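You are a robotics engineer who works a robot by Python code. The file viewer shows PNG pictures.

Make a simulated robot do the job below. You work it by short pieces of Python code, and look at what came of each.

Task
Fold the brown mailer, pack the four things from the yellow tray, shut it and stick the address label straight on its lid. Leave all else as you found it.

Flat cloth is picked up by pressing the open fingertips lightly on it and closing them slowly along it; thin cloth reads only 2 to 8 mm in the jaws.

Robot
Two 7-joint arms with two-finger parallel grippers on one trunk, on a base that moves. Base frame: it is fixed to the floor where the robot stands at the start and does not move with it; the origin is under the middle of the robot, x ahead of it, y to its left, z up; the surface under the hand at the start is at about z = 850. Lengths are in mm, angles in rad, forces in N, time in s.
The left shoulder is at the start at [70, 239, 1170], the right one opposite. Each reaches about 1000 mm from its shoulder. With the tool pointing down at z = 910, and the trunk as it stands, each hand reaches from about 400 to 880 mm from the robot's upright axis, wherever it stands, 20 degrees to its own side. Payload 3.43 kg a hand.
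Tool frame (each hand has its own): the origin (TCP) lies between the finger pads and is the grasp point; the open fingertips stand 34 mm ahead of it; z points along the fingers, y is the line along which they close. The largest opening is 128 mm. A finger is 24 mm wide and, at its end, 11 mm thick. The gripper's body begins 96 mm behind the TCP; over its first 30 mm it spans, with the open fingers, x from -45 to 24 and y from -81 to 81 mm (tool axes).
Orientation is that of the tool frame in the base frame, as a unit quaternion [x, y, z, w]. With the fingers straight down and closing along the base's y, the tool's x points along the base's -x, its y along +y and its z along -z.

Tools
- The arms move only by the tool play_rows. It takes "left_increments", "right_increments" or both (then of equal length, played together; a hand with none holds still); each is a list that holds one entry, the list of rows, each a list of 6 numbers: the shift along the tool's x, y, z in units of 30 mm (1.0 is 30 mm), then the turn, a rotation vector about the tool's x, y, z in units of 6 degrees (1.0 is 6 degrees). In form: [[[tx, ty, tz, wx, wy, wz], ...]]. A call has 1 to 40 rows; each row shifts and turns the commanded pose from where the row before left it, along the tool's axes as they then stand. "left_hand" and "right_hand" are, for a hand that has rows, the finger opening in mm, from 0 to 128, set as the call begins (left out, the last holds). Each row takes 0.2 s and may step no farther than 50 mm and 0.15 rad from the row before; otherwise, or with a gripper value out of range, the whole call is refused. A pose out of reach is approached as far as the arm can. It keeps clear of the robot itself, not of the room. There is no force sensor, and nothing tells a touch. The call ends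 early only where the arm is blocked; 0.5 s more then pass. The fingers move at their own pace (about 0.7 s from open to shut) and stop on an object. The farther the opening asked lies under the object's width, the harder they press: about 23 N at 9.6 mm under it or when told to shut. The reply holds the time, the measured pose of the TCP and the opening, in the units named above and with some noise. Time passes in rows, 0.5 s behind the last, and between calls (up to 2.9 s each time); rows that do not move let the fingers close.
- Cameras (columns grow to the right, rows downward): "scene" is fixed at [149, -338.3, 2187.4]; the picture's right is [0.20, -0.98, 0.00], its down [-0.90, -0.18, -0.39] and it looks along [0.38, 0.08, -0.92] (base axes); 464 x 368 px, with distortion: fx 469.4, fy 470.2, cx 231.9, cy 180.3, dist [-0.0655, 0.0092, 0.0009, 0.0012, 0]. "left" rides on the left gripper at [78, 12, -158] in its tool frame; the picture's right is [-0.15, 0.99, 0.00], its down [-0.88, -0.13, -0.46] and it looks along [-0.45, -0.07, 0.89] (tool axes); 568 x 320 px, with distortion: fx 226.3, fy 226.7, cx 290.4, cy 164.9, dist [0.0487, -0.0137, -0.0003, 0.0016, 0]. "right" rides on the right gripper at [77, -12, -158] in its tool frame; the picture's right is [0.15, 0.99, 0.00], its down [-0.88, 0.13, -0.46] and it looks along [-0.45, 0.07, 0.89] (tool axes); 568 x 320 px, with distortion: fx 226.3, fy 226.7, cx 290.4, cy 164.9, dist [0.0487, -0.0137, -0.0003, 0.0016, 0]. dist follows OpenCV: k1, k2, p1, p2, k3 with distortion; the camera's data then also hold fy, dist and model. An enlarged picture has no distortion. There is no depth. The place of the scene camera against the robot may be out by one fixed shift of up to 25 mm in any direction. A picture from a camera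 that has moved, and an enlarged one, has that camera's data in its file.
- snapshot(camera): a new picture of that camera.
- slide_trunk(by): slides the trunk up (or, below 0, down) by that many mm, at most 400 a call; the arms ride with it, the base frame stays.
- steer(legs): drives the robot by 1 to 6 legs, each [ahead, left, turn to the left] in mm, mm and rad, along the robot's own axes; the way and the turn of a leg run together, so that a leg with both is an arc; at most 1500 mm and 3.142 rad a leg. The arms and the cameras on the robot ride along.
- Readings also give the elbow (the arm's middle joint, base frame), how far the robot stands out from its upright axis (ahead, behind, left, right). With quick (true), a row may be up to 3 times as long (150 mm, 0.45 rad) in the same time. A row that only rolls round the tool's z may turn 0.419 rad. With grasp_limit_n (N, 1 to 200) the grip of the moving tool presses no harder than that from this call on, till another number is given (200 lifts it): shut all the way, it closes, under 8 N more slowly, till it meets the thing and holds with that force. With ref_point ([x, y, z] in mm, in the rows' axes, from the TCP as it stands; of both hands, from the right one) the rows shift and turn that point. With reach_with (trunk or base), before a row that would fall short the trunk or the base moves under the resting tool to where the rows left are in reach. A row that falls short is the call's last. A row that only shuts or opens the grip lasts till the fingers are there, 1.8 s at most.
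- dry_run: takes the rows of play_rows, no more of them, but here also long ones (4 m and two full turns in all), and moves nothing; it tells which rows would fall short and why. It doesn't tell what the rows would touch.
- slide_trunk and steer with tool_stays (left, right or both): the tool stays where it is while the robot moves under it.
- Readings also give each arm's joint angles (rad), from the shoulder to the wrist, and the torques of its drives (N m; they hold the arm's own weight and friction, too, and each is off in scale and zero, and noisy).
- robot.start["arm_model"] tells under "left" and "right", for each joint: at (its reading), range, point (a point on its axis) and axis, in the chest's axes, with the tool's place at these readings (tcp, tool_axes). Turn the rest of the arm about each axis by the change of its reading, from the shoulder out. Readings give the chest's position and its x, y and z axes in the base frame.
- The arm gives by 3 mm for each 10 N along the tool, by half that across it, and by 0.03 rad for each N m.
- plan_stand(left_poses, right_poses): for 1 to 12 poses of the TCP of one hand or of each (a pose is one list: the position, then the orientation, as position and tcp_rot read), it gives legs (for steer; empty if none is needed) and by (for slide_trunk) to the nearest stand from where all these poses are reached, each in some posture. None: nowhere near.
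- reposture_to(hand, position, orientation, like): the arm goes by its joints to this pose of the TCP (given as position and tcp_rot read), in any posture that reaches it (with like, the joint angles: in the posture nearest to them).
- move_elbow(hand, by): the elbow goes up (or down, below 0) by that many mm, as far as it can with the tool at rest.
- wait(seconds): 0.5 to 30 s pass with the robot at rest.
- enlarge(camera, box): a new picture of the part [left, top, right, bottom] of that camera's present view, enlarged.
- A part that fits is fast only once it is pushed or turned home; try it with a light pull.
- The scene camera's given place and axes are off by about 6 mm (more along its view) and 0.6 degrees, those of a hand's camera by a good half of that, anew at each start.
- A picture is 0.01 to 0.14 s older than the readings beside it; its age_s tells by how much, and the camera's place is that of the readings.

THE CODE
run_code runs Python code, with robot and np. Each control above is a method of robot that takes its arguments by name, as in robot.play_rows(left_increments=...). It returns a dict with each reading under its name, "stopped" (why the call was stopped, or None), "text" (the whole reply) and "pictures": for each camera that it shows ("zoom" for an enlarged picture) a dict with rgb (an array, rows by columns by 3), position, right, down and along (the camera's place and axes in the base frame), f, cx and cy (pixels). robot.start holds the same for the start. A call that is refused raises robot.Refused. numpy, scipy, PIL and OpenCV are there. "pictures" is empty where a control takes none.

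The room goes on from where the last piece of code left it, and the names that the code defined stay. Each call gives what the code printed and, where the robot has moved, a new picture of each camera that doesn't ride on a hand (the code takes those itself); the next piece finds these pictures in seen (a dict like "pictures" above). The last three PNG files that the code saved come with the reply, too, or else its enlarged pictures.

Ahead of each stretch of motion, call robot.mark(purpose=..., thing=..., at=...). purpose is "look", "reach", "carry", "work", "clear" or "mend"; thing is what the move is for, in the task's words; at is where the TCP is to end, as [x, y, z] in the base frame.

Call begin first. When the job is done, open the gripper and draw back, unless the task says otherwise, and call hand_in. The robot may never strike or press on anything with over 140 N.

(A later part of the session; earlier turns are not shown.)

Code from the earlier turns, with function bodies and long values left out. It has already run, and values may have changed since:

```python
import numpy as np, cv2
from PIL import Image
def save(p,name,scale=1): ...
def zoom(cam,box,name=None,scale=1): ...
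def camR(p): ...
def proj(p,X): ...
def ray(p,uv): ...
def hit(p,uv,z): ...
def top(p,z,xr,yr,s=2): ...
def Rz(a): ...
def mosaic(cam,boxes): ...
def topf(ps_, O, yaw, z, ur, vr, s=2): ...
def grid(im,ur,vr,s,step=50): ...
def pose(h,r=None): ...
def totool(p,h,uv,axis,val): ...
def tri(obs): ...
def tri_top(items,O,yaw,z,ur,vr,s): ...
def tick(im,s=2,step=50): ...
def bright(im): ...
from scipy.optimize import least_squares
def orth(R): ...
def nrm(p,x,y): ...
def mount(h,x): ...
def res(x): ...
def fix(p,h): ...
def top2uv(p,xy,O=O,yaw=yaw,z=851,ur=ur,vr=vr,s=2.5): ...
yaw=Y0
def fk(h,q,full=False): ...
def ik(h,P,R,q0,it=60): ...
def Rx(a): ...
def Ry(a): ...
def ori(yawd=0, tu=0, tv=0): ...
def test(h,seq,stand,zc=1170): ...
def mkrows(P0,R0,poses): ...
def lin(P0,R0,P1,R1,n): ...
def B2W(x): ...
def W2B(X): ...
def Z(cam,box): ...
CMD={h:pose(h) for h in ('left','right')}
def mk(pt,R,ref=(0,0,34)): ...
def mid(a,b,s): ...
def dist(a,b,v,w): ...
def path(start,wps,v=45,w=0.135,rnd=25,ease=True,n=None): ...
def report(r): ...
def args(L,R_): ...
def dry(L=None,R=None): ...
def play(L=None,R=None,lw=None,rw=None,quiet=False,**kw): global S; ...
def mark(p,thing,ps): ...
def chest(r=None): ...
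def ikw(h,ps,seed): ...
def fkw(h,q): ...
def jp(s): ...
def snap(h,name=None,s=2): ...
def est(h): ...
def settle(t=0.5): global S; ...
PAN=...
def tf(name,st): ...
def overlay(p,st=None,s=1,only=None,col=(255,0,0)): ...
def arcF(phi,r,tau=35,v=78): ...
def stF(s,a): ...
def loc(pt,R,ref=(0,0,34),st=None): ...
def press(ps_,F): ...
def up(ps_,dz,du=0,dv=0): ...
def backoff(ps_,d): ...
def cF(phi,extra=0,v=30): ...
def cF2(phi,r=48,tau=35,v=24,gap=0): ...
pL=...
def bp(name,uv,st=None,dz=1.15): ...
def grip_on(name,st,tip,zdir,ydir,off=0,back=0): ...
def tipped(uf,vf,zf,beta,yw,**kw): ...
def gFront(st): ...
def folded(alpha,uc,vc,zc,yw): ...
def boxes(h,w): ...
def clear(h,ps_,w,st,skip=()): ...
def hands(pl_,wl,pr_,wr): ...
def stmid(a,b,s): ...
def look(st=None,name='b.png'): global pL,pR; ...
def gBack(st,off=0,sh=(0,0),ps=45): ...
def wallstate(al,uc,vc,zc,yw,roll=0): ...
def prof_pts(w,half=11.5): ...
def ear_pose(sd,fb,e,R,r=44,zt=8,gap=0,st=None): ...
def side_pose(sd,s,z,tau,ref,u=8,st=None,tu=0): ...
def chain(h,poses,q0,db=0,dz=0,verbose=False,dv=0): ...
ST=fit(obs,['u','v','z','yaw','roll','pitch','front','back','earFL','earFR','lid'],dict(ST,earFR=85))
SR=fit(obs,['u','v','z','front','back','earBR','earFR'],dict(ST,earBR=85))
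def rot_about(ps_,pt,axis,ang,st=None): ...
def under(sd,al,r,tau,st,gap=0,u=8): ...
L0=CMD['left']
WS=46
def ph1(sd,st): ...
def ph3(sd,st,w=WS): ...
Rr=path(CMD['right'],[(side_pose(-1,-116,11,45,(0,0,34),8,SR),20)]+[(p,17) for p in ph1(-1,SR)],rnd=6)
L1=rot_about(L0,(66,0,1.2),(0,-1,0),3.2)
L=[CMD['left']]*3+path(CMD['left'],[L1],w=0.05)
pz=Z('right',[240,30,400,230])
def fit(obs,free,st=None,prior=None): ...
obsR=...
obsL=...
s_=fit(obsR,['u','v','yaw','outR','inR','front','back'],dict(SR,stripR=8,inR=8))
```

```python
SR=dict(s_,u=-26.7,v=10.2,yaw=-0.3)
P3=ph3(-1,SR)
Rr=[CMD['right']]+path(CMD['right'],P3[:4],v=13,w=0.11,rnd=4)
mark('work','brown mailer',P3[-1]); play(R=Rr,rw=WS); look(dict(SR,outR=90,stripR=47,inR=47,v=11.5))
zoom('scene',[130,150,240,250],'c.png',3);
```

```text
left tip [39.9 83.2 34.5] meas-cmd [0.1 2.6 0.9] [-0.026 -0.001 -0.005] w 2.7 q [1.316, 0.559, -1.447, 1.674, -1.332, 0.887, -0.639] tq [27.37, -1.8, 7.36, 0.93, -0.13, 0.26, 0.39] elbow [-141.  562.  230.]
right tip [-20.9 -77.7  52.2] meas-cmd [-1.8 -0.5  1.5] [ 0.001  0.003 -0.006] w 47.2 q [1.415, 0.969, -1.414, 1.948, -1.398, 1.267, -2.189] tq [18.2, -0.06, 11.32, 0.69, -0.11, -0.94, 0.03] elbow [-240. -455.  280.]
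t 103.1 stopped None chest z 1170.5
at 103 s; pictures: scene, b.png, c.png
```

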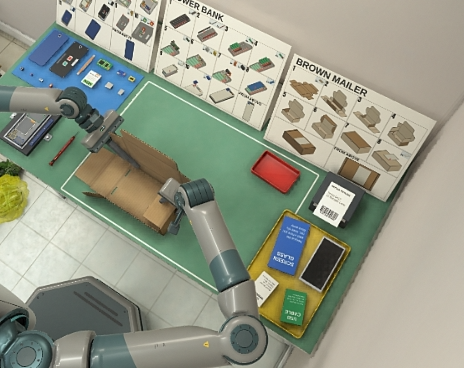

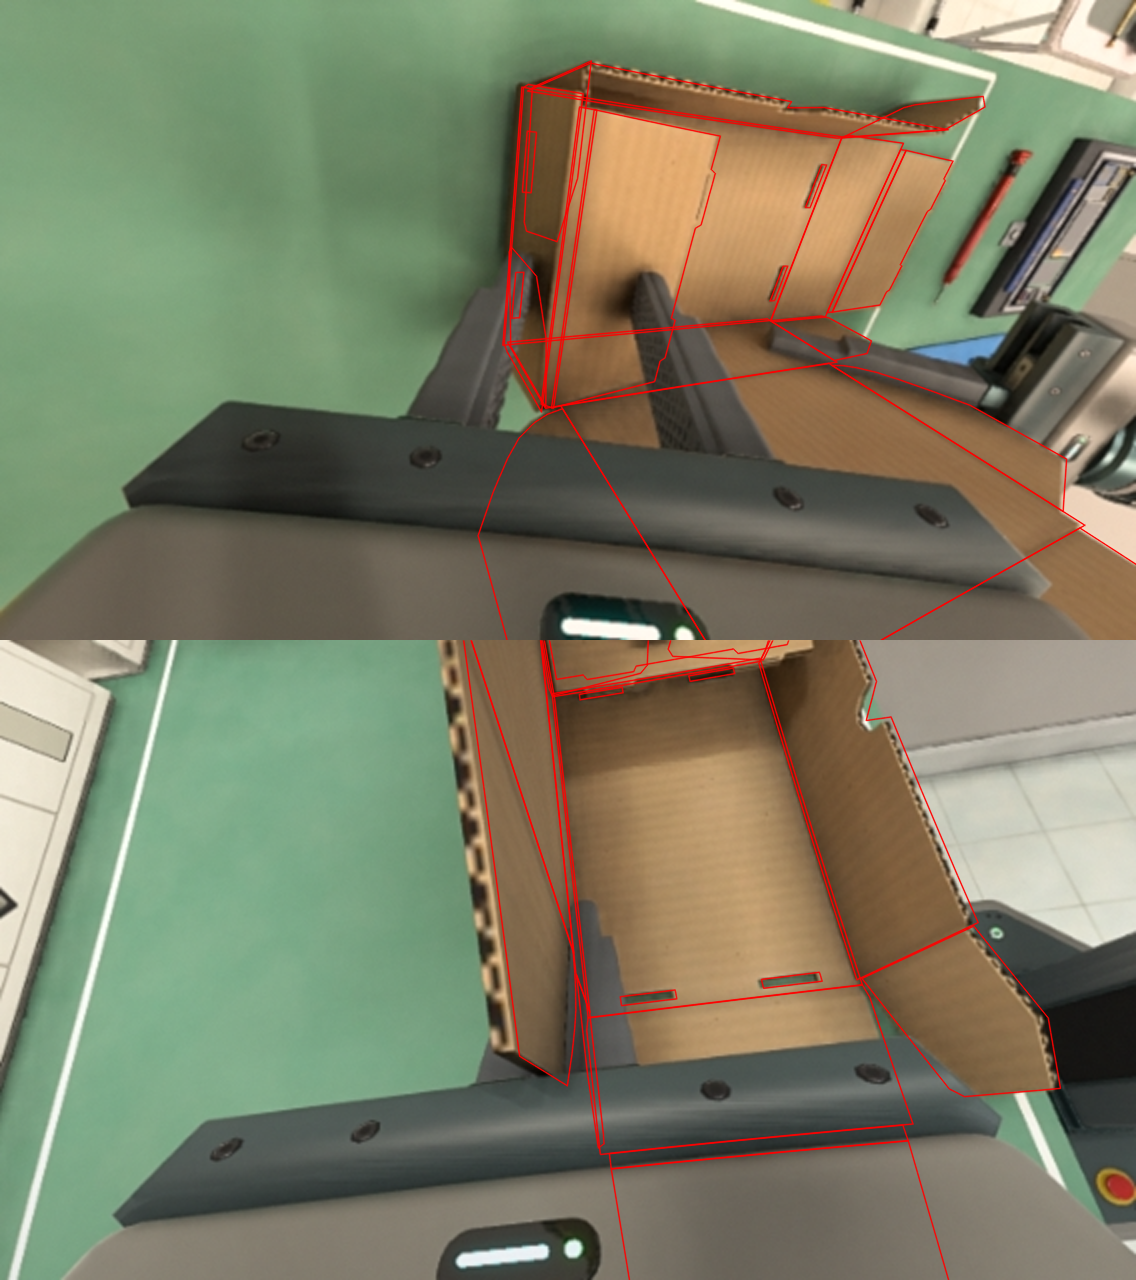

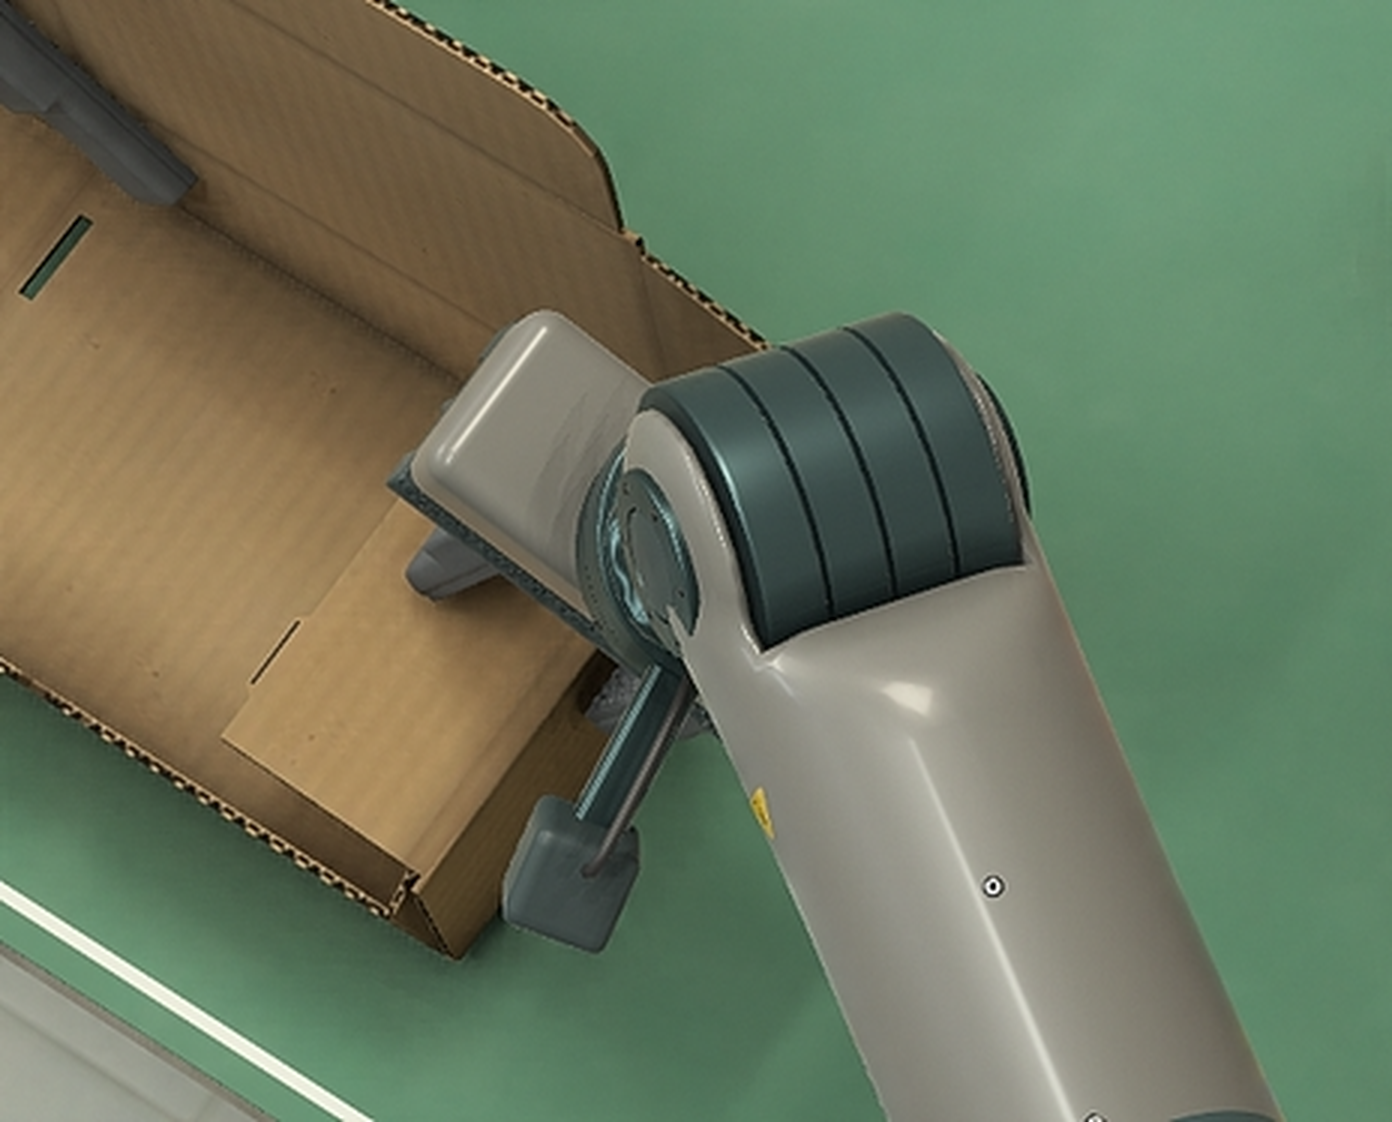

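```python
Rr=path(CMD['right'],P3[4:],v=13,w=0.11,rnd=4)
play(R=Rr); look(dict(SR,outR=90,stripR=63,inR=63,v=11.5))
zoom('right',[240,20,400,200],'c.png',2.5);
```

```text
left tip [39.9 83.2 34.5] meas-cmd [0.1 2.6 0.9] [-0.026 -0.001 -0.005] w 2.7 q [1.326, 0.56, -1.445, 1.679, -1.328, 0.892, -0.628] tq [27.78, -1.52, 7.73, 0.38, -0.2, 0.34, 0.34] elbow [-143.  566.  224.]
right tip [-19.1 -75.   35.7] meas-cmd [-0.1  0.2  2.7] [-0.004 -0.003 -0.001] w 48.0 q [1.581, 0.737, -1.597, 1.963, -1.58, 1.553, -1.904] tq [19.34, -1.92, 12.48, 0.92, 0.17, -1.57, -0.09] elbow [-169. -383.  316.]
t 104.7 stopped None chest z 1163.1
at 105 s; pictures: scene, b.png, c.png
```

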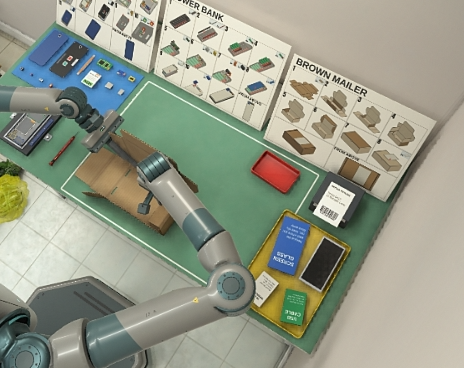

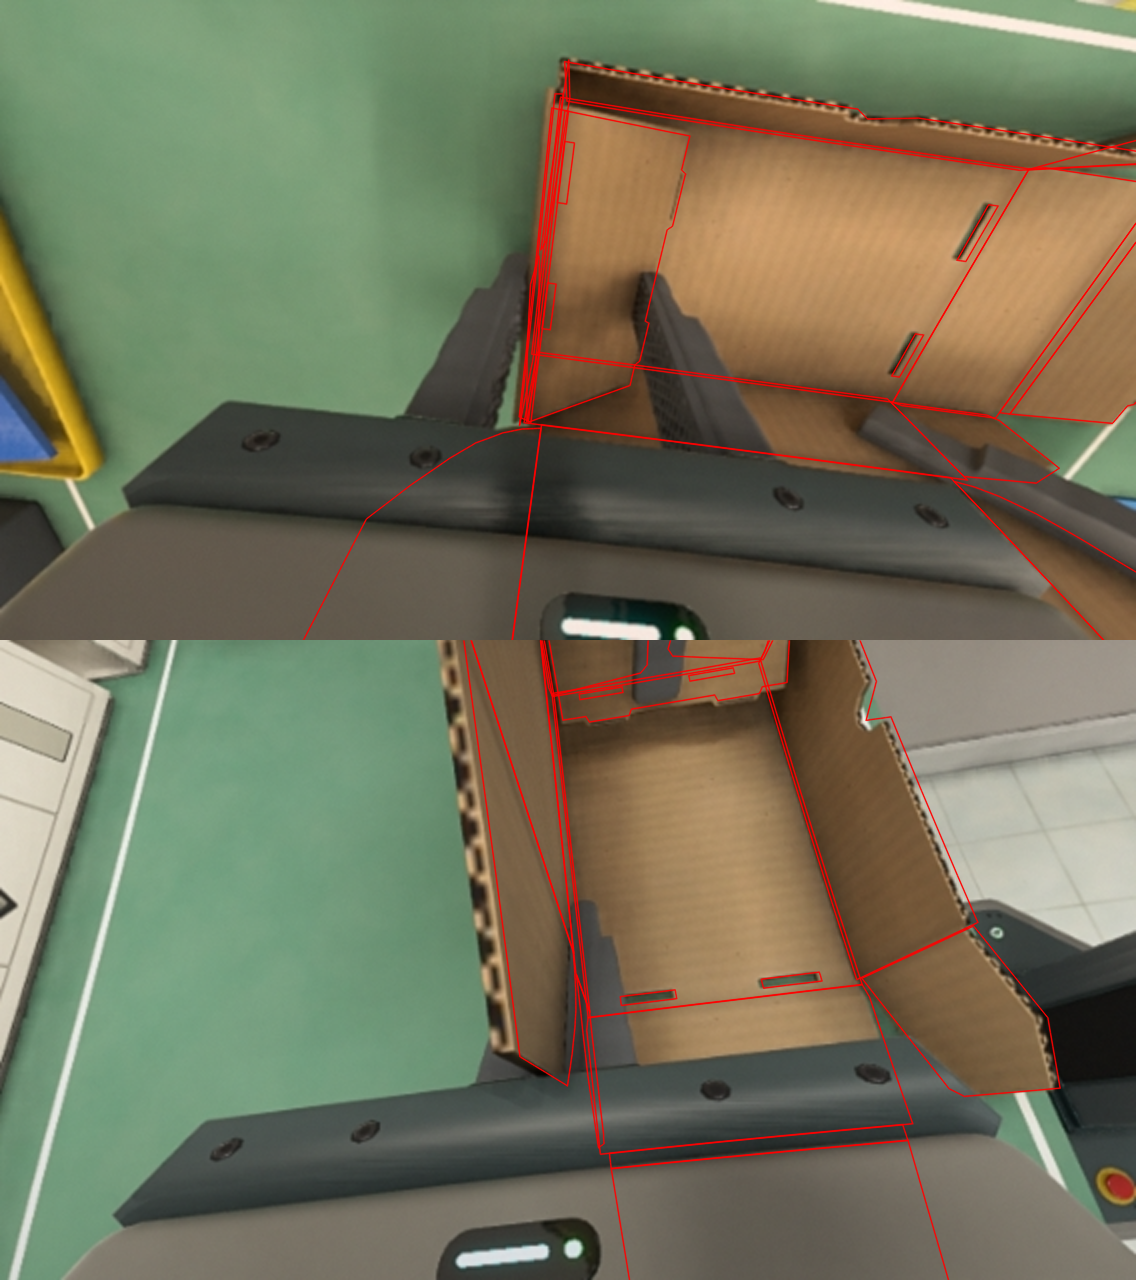

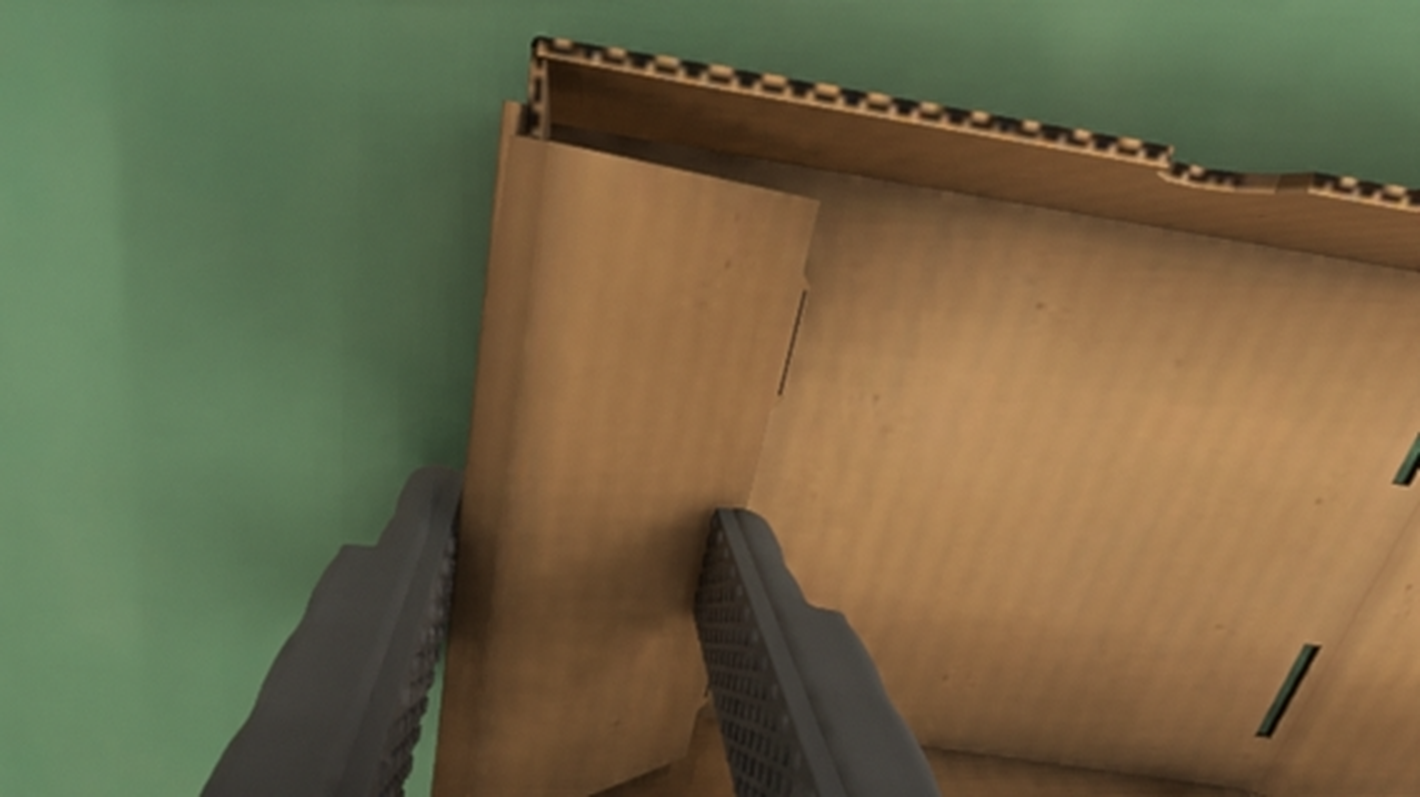

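```python
Rr=[side_pose(-1,s,z,0,(0,0,34),8,SR) for s,z in ((17,28.5),(11.5,25),(6.5,22.5),(3.2,21),(3.2,21),(3.2,21))]
mark('work','brown mailer',Rr[-1]); r=play(R=Rr,rw=0,grasp_limit_n=10); print([l for l in r['text'].split('\n') if 'click' in l or 'sound' in l or 'hear' in l])
look(dict(SR,outR=90,stripR=90,inR=90,v=10.5))
zoom('left',[260,0,420,90],'c.png',2.5); zoom('right',[240,20,400,200],'a.png',2.5);
```

```text
left tip [39.  79.1 34.3] meas-cmd [-0.8 -1.7  0.7] [-0.023 -0.    -0.003] w 2.7 q [1.328, 0.557, -1.447, 1.682, -1.335, 0.888, -0.616] tq [26.2, 2.0, 8.16, -0.96, -0.4, 0.51, 0.05] elbow [-142.  562.  223.]
right tip [-19.7 -92.5  21.1] meas-cmd [-0.4  1.8  0.1] [0.002 0.    0.003] w 22.2 q [1.557, 0.775, -1.604, 1.965, -1.6, 1.534, -1.943] tq [22.05, 1.35, 14.36, 0.34, -0.43, 0.29, 0.06] elbow [-177. -394.  310.]
t 106.4 stopped None chest z 1163.1
[]
at 107 s; pictures: scene, b.png, c.png, a.png
```

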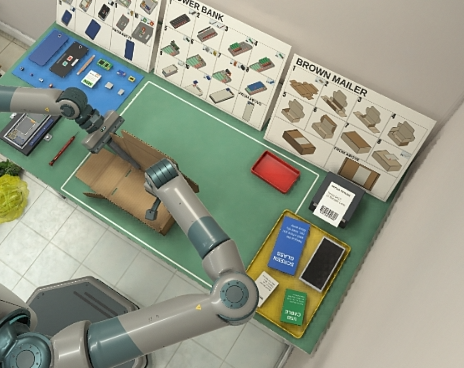

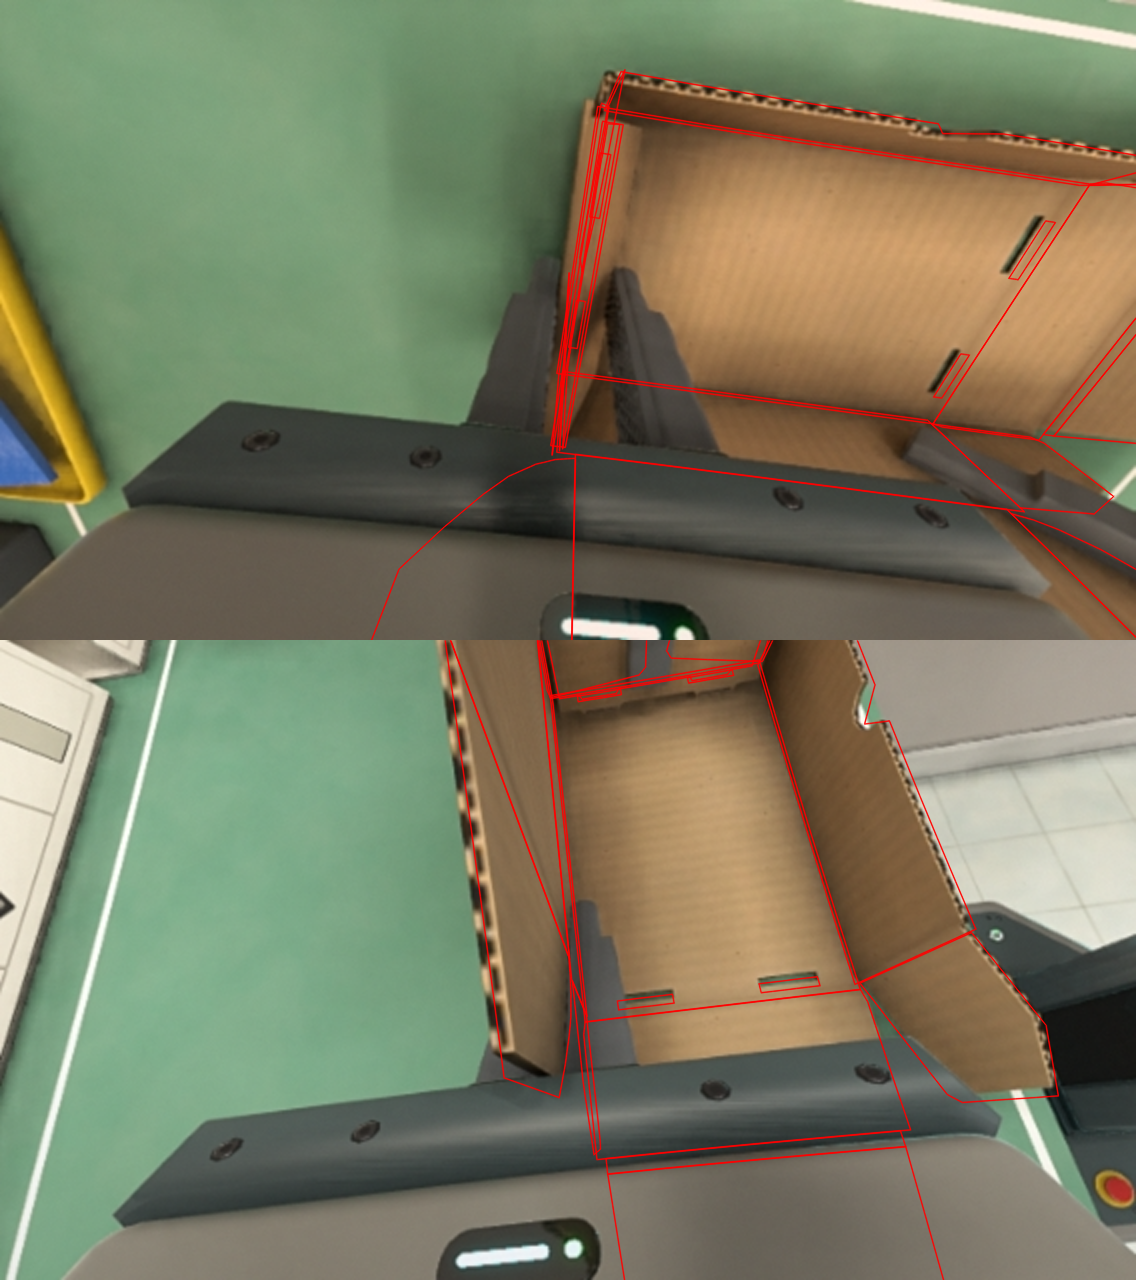

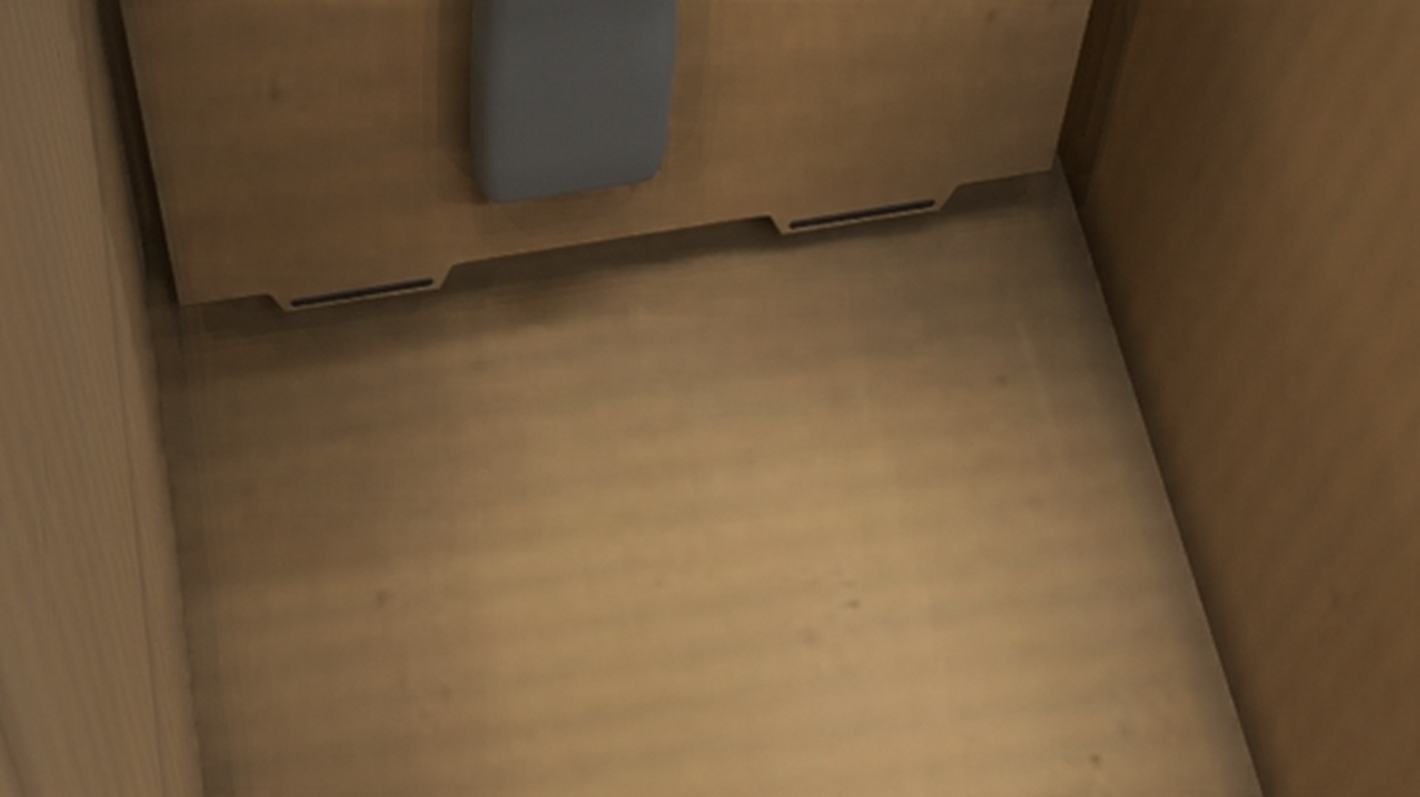

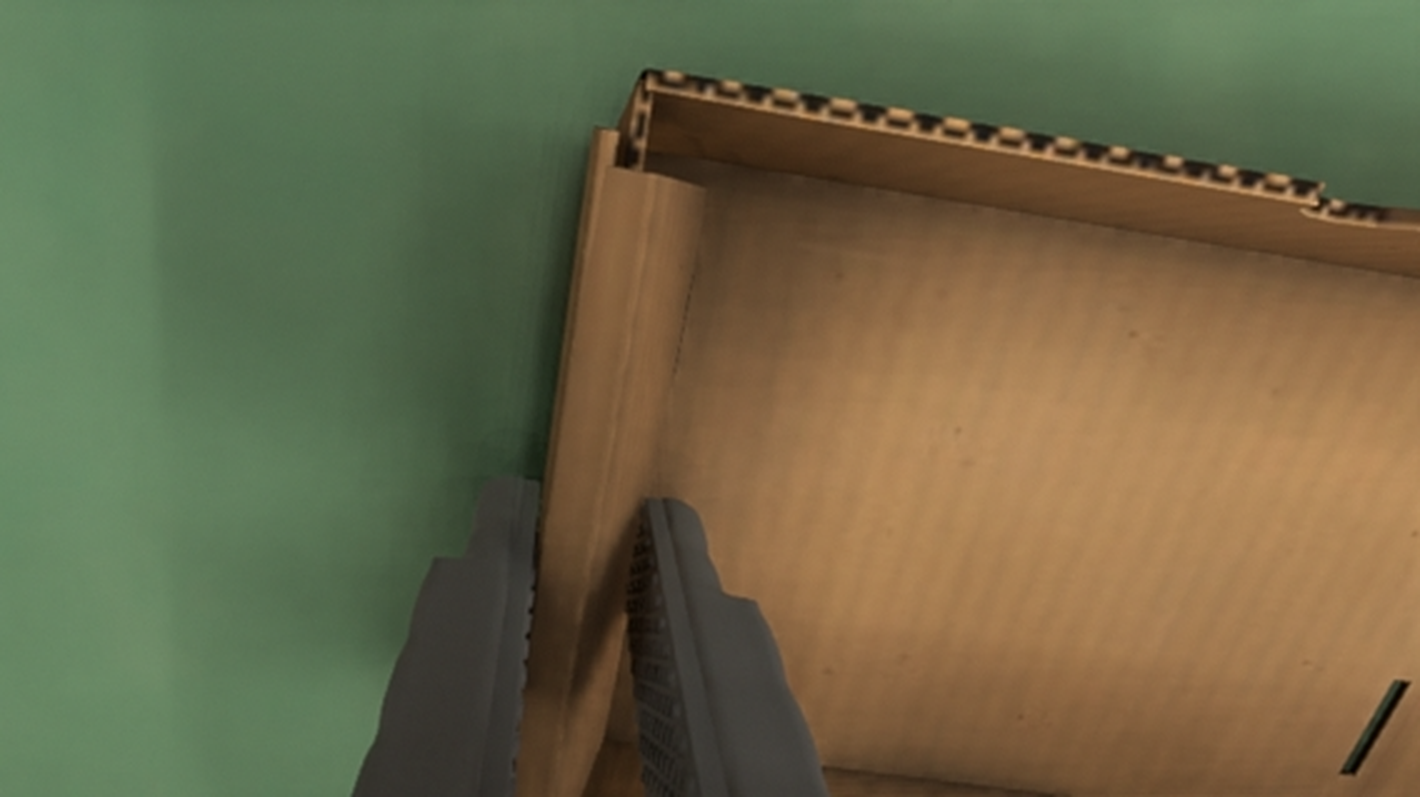

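```python
r=play(R=[CMD['right']],rw=0,grasp_limit_n=200); print(r['text'][-300:])
look(dict(SR,outR=90,stripR=90,inR=90,v=9.5))
zoom('left',[260,0,420,90],'c.png',2.5); zoom('right',[240,20,400,200],'a.png',2.5);
```

```text
left tip [40.6 82.7 36.2] meas-cmd [0.8 2.  2.7] [-0.022 -0.004 -0.005] w 2.7 q [1.328, 0.562, -1.445, 1.681, -1.33, 0.894, -0.628] tq [26.12, -1.86, 8.42, 0.65, 0.14, -0.29, 0.48] elbow [-142.  564.  226.]
right tip [-20.4 -94.6  21.8] meas-cmd [-1.1 -0.3  0.8] [ 0.002  0.002 -0.003] w 8.6 q [1.555, 0.782, -1.602, 1.967, -1.599, 1.534, -1.943] tq [23.04, -0.97, 15.14, 0.92, -0.26, -1.21, 0.18] elbow [-182. -396.  305.]
t 107.4 stopped None chest z 1163.1
n about the tool's z of: [4.887, -1.047]
trunk travel left (down, up): [-644.0, 296.0]
robot x, y, heading: [123.7, 326.2, -0.374]
stands out: [688.0, 299.0, 514.0, 588.0]
chest position: [128.1, 327.1, 1163.1]
chest axes: [[0.9332, -0.3595, -0.004], [0.3595, 0.9332, 0.0005], [0.0036, -0.0019, 1.0]]
at 107 s; pictures: scene, b.png, c.png, a.png
```

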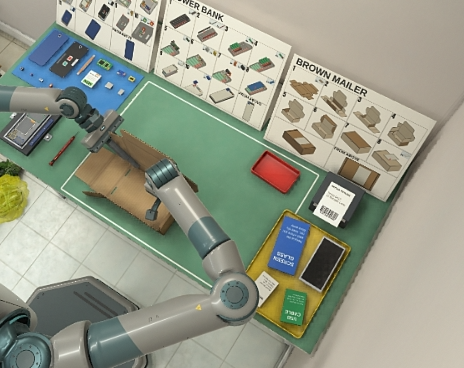

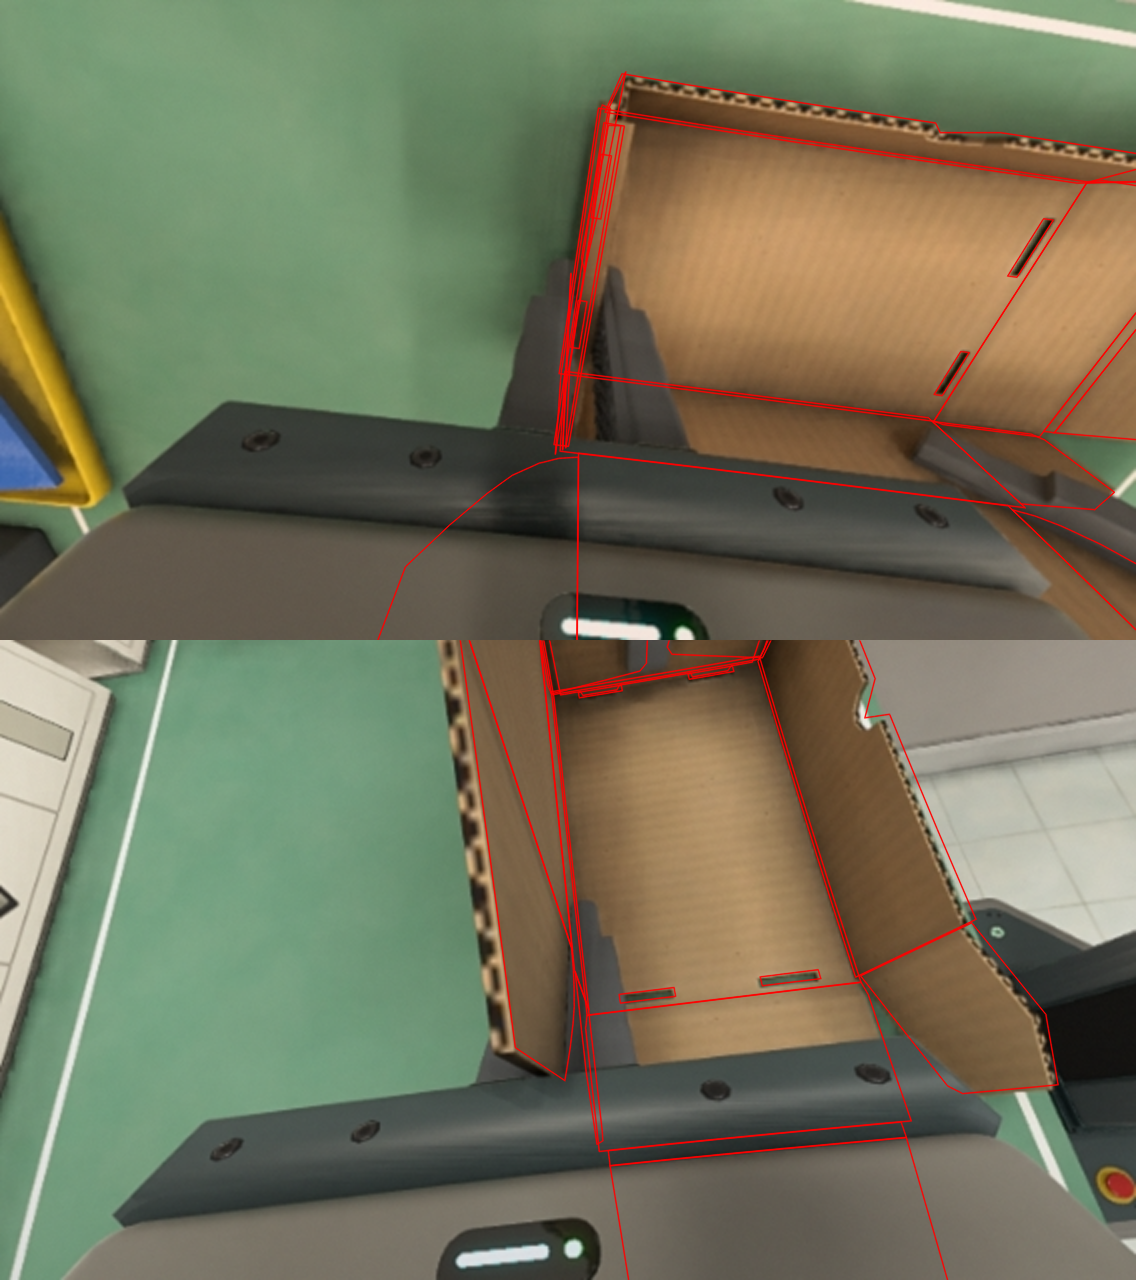

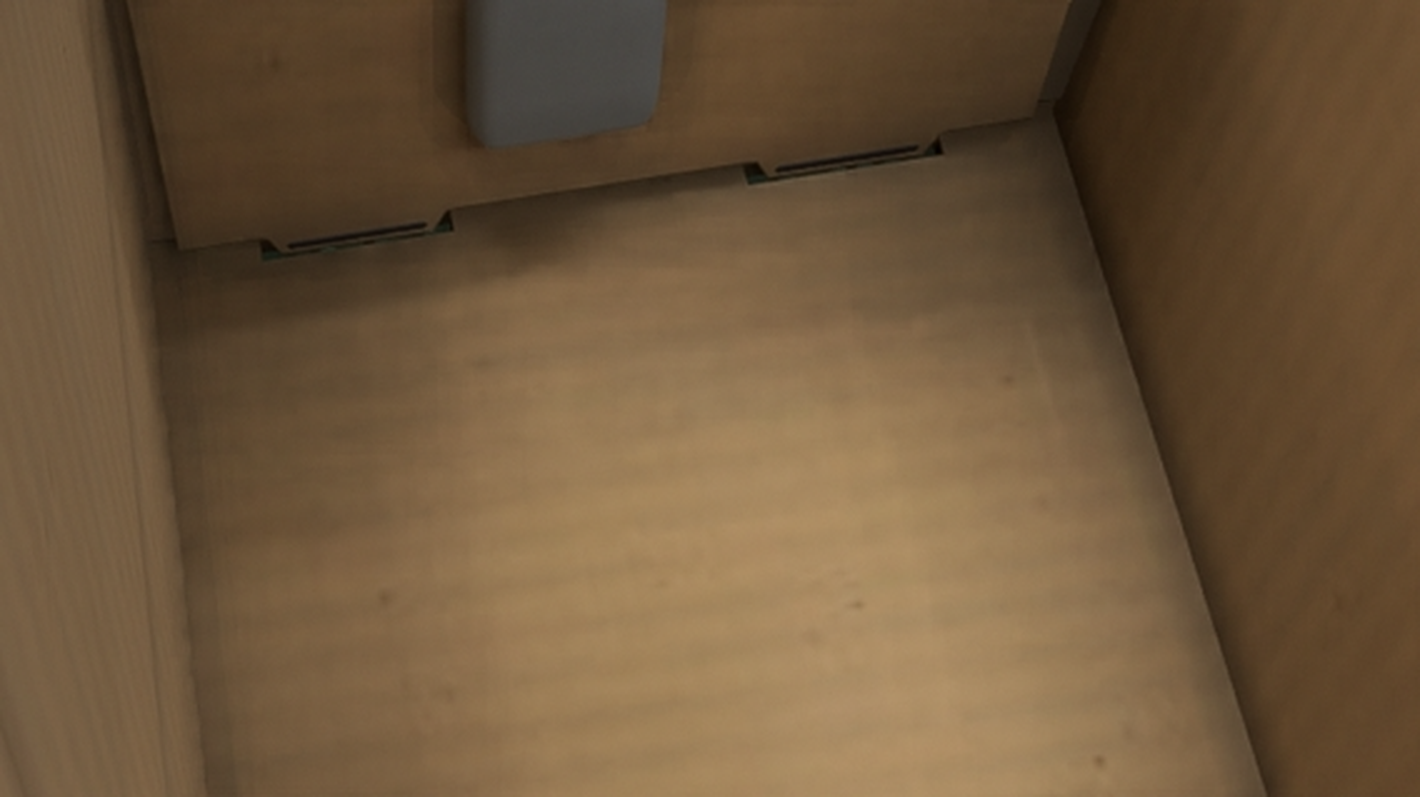

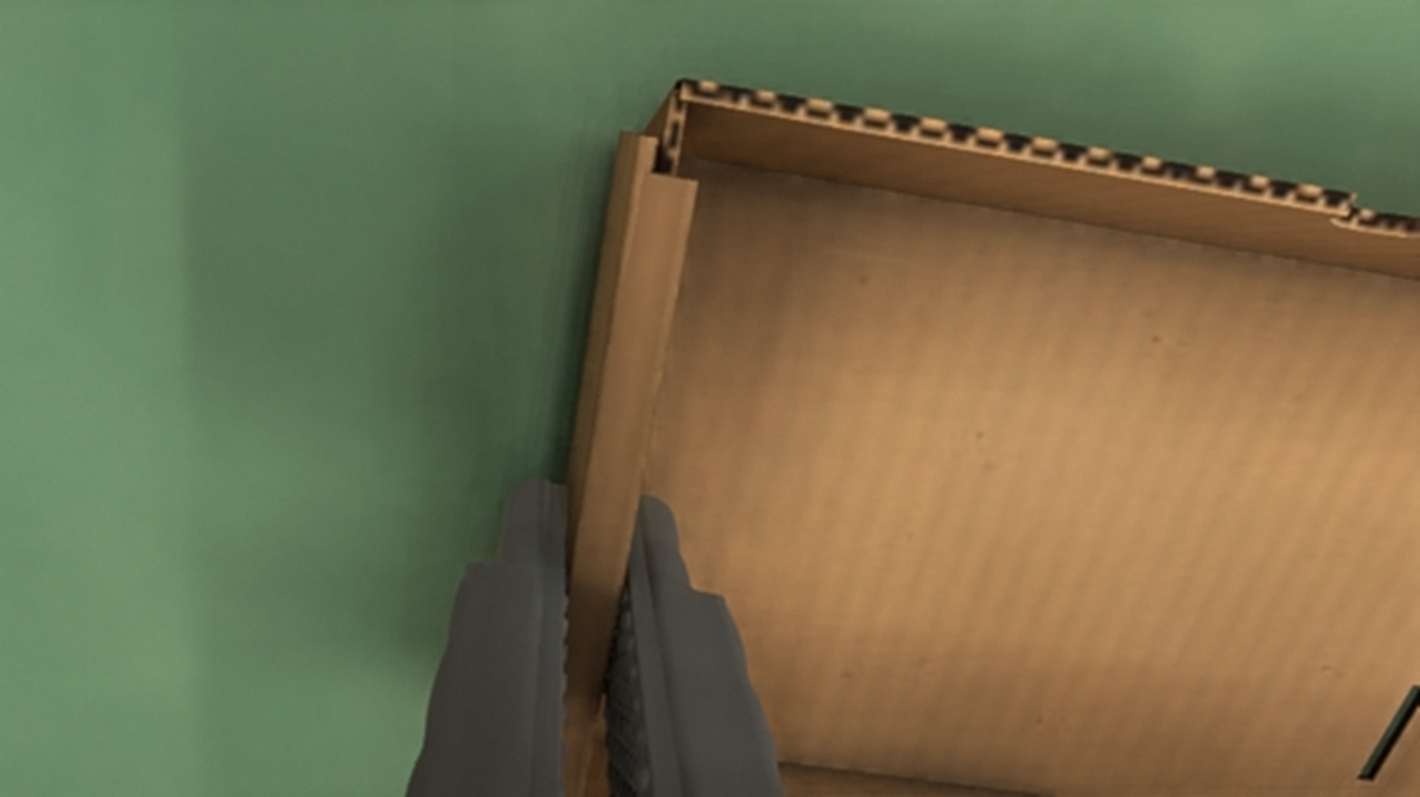

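```python
print(SR); print(ST); print(PAN)
print(CMD)
look(SR,'s0.png')
```

```text
{'u': -26.7, 'v': 10.2, 'z': 1.2, 'yaw': -0.3, 'roll': 0, 'pitch': 0, 'front': 79.30245753867153, 'back': 89.18822562361943, 'lid': 0, 'tuck': 0.0, 'earFL': -23.34379117524817, 'earBL': 0.0, 'outL': 0, 'stripL': 0.0, 'inL': 0, 'flapL': 0.0, 'earFR': 87.68812085377886, 'earBR': 84.54396822881434, 'outR': 59.25272560040989, 'stripR': 8, 'inR': 0.5278091949954239, 'flapR': 0.0}
{'u': -27.96916484934212, 'v': 9.613446252987346, 'z': 1.2, 'yaw': -0.40574770332571924, 'roll': 0, 'pitch': 0, 'front': 78.01659400804984, 'back': 84.34465828388953, 'lid': 0, 'tuck': 0.0, 'earFL': -23.34379117524817, 'earBL': 0.0, 'outL': 0, 'stripL': 0.0, 'inL': 0, 'flapL': 0.0, 'earFR': 86.91100436155888, 'earBR': 84.54396822881434, 'outR': 0.0, 'stripR': 0.0, 'inR': 0.0, 'flapR': 0.0}
{'floor': (None, None, None, [(-66, -107.7), (66, -107.7), (66, 107.7), (-66, 107.7)]), 'front': ('floor', (-66, 0), (0, 1, 0), [(-66, 104.7), (-128.5, 104.7), (-128.5, 10), (-118, 0), (-128.5, -10), (-128.5, -104.7), (-66, -104.7)]), 'back': ('floor', (66, 0), (0, -1, 0), [(66, 104.7), (128.7, 104.7), (128.7, -104.7), (66, -104.7)]), 'lid': ('back', (128.7, 0), (0, -1, 0), [(128.7, 96.7), (258, 96.7), (258, -96.7), (128.7, -96.7)]), 'tuck': ('lid', (258, 0), (0, -1, 0), [(258, 92), (293, 92), (304, 89), (311.5, 81.5), (314.5, 70), (314.5, -70), (311.5, -81.5), (304, -89), (293, -92), (258, -92)]), 'earFL': ('front', (0, 104.7), (1, 0, 0), [(-69.2, 104.7), (-69.2, 162.3), (-73.3, 166.3), (-110.7, 166.3), (-124.5, 141.7), (-126.6, 104.7)]), 'earBL': ('back', (0, 104.7), (1, 0, 0), [(69.2, 104.7), (69.2, 162.3), (73.3, 166.3), (110.7, 166.3), (124.5, 141.7), (126.6, 104.7)]), 'outL': ('floor', (0, 107.7), (1, 0, 0), [(-66, 107.7), (-67.4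, 114), (-67.4, 170.7), (67.4, 170.7), (67.4, 114), (66, 107.7)]), 'stripL': ('outL', (0, 170.7), (1, 0, 0), [(-63.3, 170.7), (-63.3, 177), (63.3, 177), (63.3, 170.7)]), 'inL': ('stripL', (0, 177), (1, 0, 0), [(-63.3, 177), (-60.3, 237.7), (-47.5, 237.7), (-46, 240.6), (-24, 240.6), (-22.5, 237.7), (22.5, 237.7), (24, 240.6), (46, 240.6), (47.5, 237.7), (60.3, 237.7), (63.3, 177)]), 'flapL': ('lid', (0, 96.7), (1, 0, 0), [(131, 96.7), (133, 105), (137, 113), (145, 123), (155, 131), (170, 141), (186, 150.3), (232, 150.3), (250.5, 96.7)]), 'earFR': ('front', (0, -104.7), (-1, 0, 0), [(-69.2, -104.7), (-69.2, -162.3), (-73.3, -166.3), (-110.7, -166.3), (-124.5, -141.7), (-126.6, -104.7)]), 'earBR': ('back', (0, -104.7), (-1, 0, 0), [(69.2, -104.7), (69.2, -162.3), (73.3, -166.3), (110.7, -166.3), (124.5, -141.7), (126.6, -104.7)]), 'outR': ('floor', (0, -107.7), (-1, 0, 0), [(-66, -107.7), (-67.4, -114), (-67.4, -170.7), (67.4, -170.7), (67.4, -114), (66, -107.7)]), 'stripR': ('outR', (0, -170.7), (-1, 0, 0), [(-63.3, -170.7), (-63.3, -177), (63.3, -177), (63.3, -170.7)]), 'inR': ('stripR', (0, -177), (-1, 0, 0), [(-63.3, -177), (-60.3, -237.7), (-47.5, -237.7), (-46, -240.6), (-24, -240.6), (-22.5, -237.7), (22.5, -237.7), (24, -240.6), (46, -240.6), (47.5, -237.7), (60.3, -237.7), (63.3, -177)]), 'flapR': ('lid', (0, -96.7), (-1, 0, 0), [(131, -96.7), (133, -105), (137, -113), (145, -123), (155, -131), (170, -141), (186, -150.3), (232, -150.3), (250.5, -96.7)])}
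{'left': (array([695.54923159,  88.64578458, 907.61208114]), array([[-0.24776546, -0.93145791, -0.26645533],
       [-0.66428791,  0.3635322 , -0.65312014],
       [ 0.70521901,  0.01518244, -0.70882695]])), 'right': (array([567.61820442, -75.71797378, 905.5       ]), array([[-0.9298094 ,  0.36804141,  0.        ],
       [ 0.36804141,  0.9298094 ,  0.        ],
       [ 0.        ,  0.        , -1.        ]]))}
at 107 s; pictures: s0.png
```

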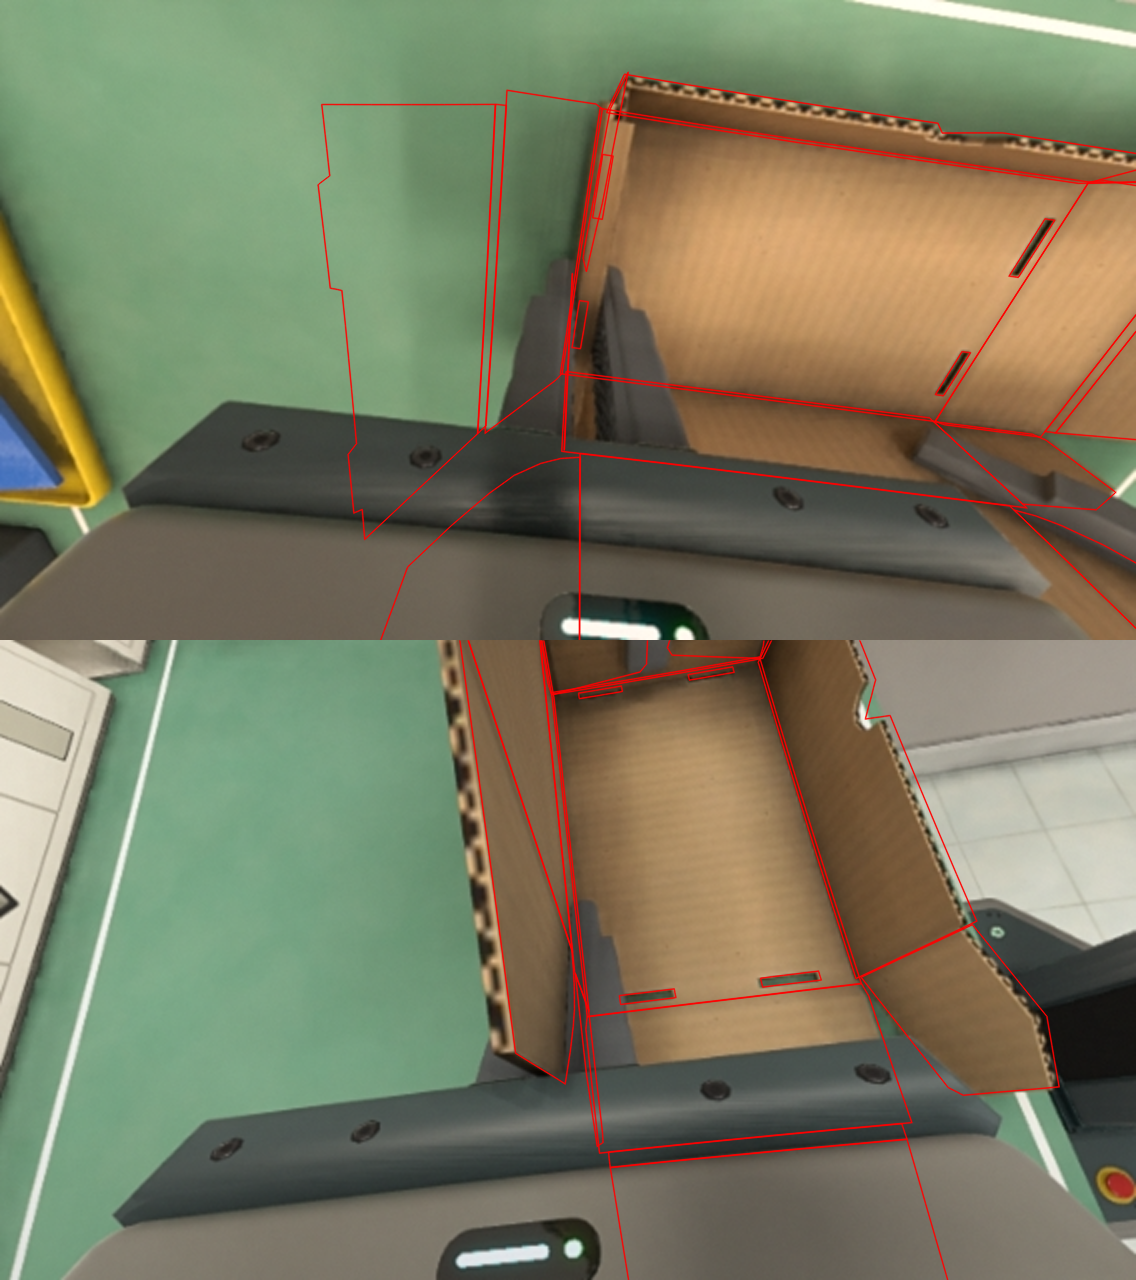

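```python
z=zoom('left',[265,0,395,45],'t0.png')
```

```text
at 107 s; pictures: t0.png
```

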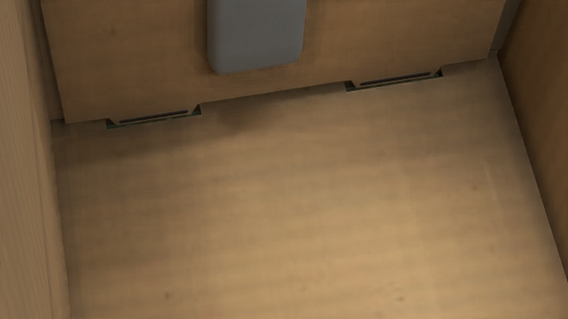

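```python
z0=zoom('left',[283,10,337,40]); z0b=zoom('left',[330,3,384,33])
P0=CMD['right']; P1=up(P0,-5)
mark('work','right side wall of the mailer: press tabs home',P1)
r=play(R=[up(P0,-2.5),P1,P1,P1])
print(r['text'][-600:])
z1=zoom('left',[283,10,337,40]); z1b=zoom('left',[330,3,384,33])
Image.fromarray(np.vstack([np.hstack([z0['rgb'],z0b['rgb']]),np.hstack([z1['rgb'],z1b['rgb']])])).save('t1.png')
```

```text
left tip [40.3 82.7 36.3] meas-cmd [0.3 2.  2.7] [-0.024 -0.005 -0.003] w 2.7 q [1.326, 0.562, -1.445, 1.679, -1.332, 0.892, -0.628] tq [25.48, -2.47, 8.88, 1.22, 0.24, -0.4, 0.34] elbow [-142.  564.  226.]
right tip [-20.3 -94.5  21.7] meas-cmd [-1.1 -0.1  5.7] [-0.002 -0.    -0.003] w 8.8 q [1.553, 0.778, -1.602, 1.963, -1.602, 1.536, -1.941] tq [17.78, -3.27, 10.15, 1.03, 0.28, -1.97, 0.17] elbow [-177. -392.  309.]
t 108.3 stopped None chest z 1164.2
ight_position: [566.6, -75.4, 906.2]
right_tcp_rot: [0.189, 0.982, -0.001, 0.0]
right_width: 8.8
right_joint angles: [1.553, 0.778, -1.602, 1.963, -1.602, 1.536, -1.941]
right_joint torques: [17.78, -3.27, 10.15, 1.03, 0.28, -1.97, 0.17]
right_elbow: [312.0, -295.9, 1159.6]
right joints allow a turn about the tool's z of: [4.887, -1.047]
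trunk travel left (down, up): [-644.0, 296.0]
robot x, y, heading: [123.7, 326.2, -0.374]
stands out: [687.0, 299.0, 514.0, 587.0]
chest position: [126.6, 328.0, 1164.2]
chest axes: [[0.9331, -0.3596, -0.0031], [0.3596, 0.9331, 0.0003], [0.0028, -0.0013, 1.0]]
at 108 s; pictures: scene, t1.png
```

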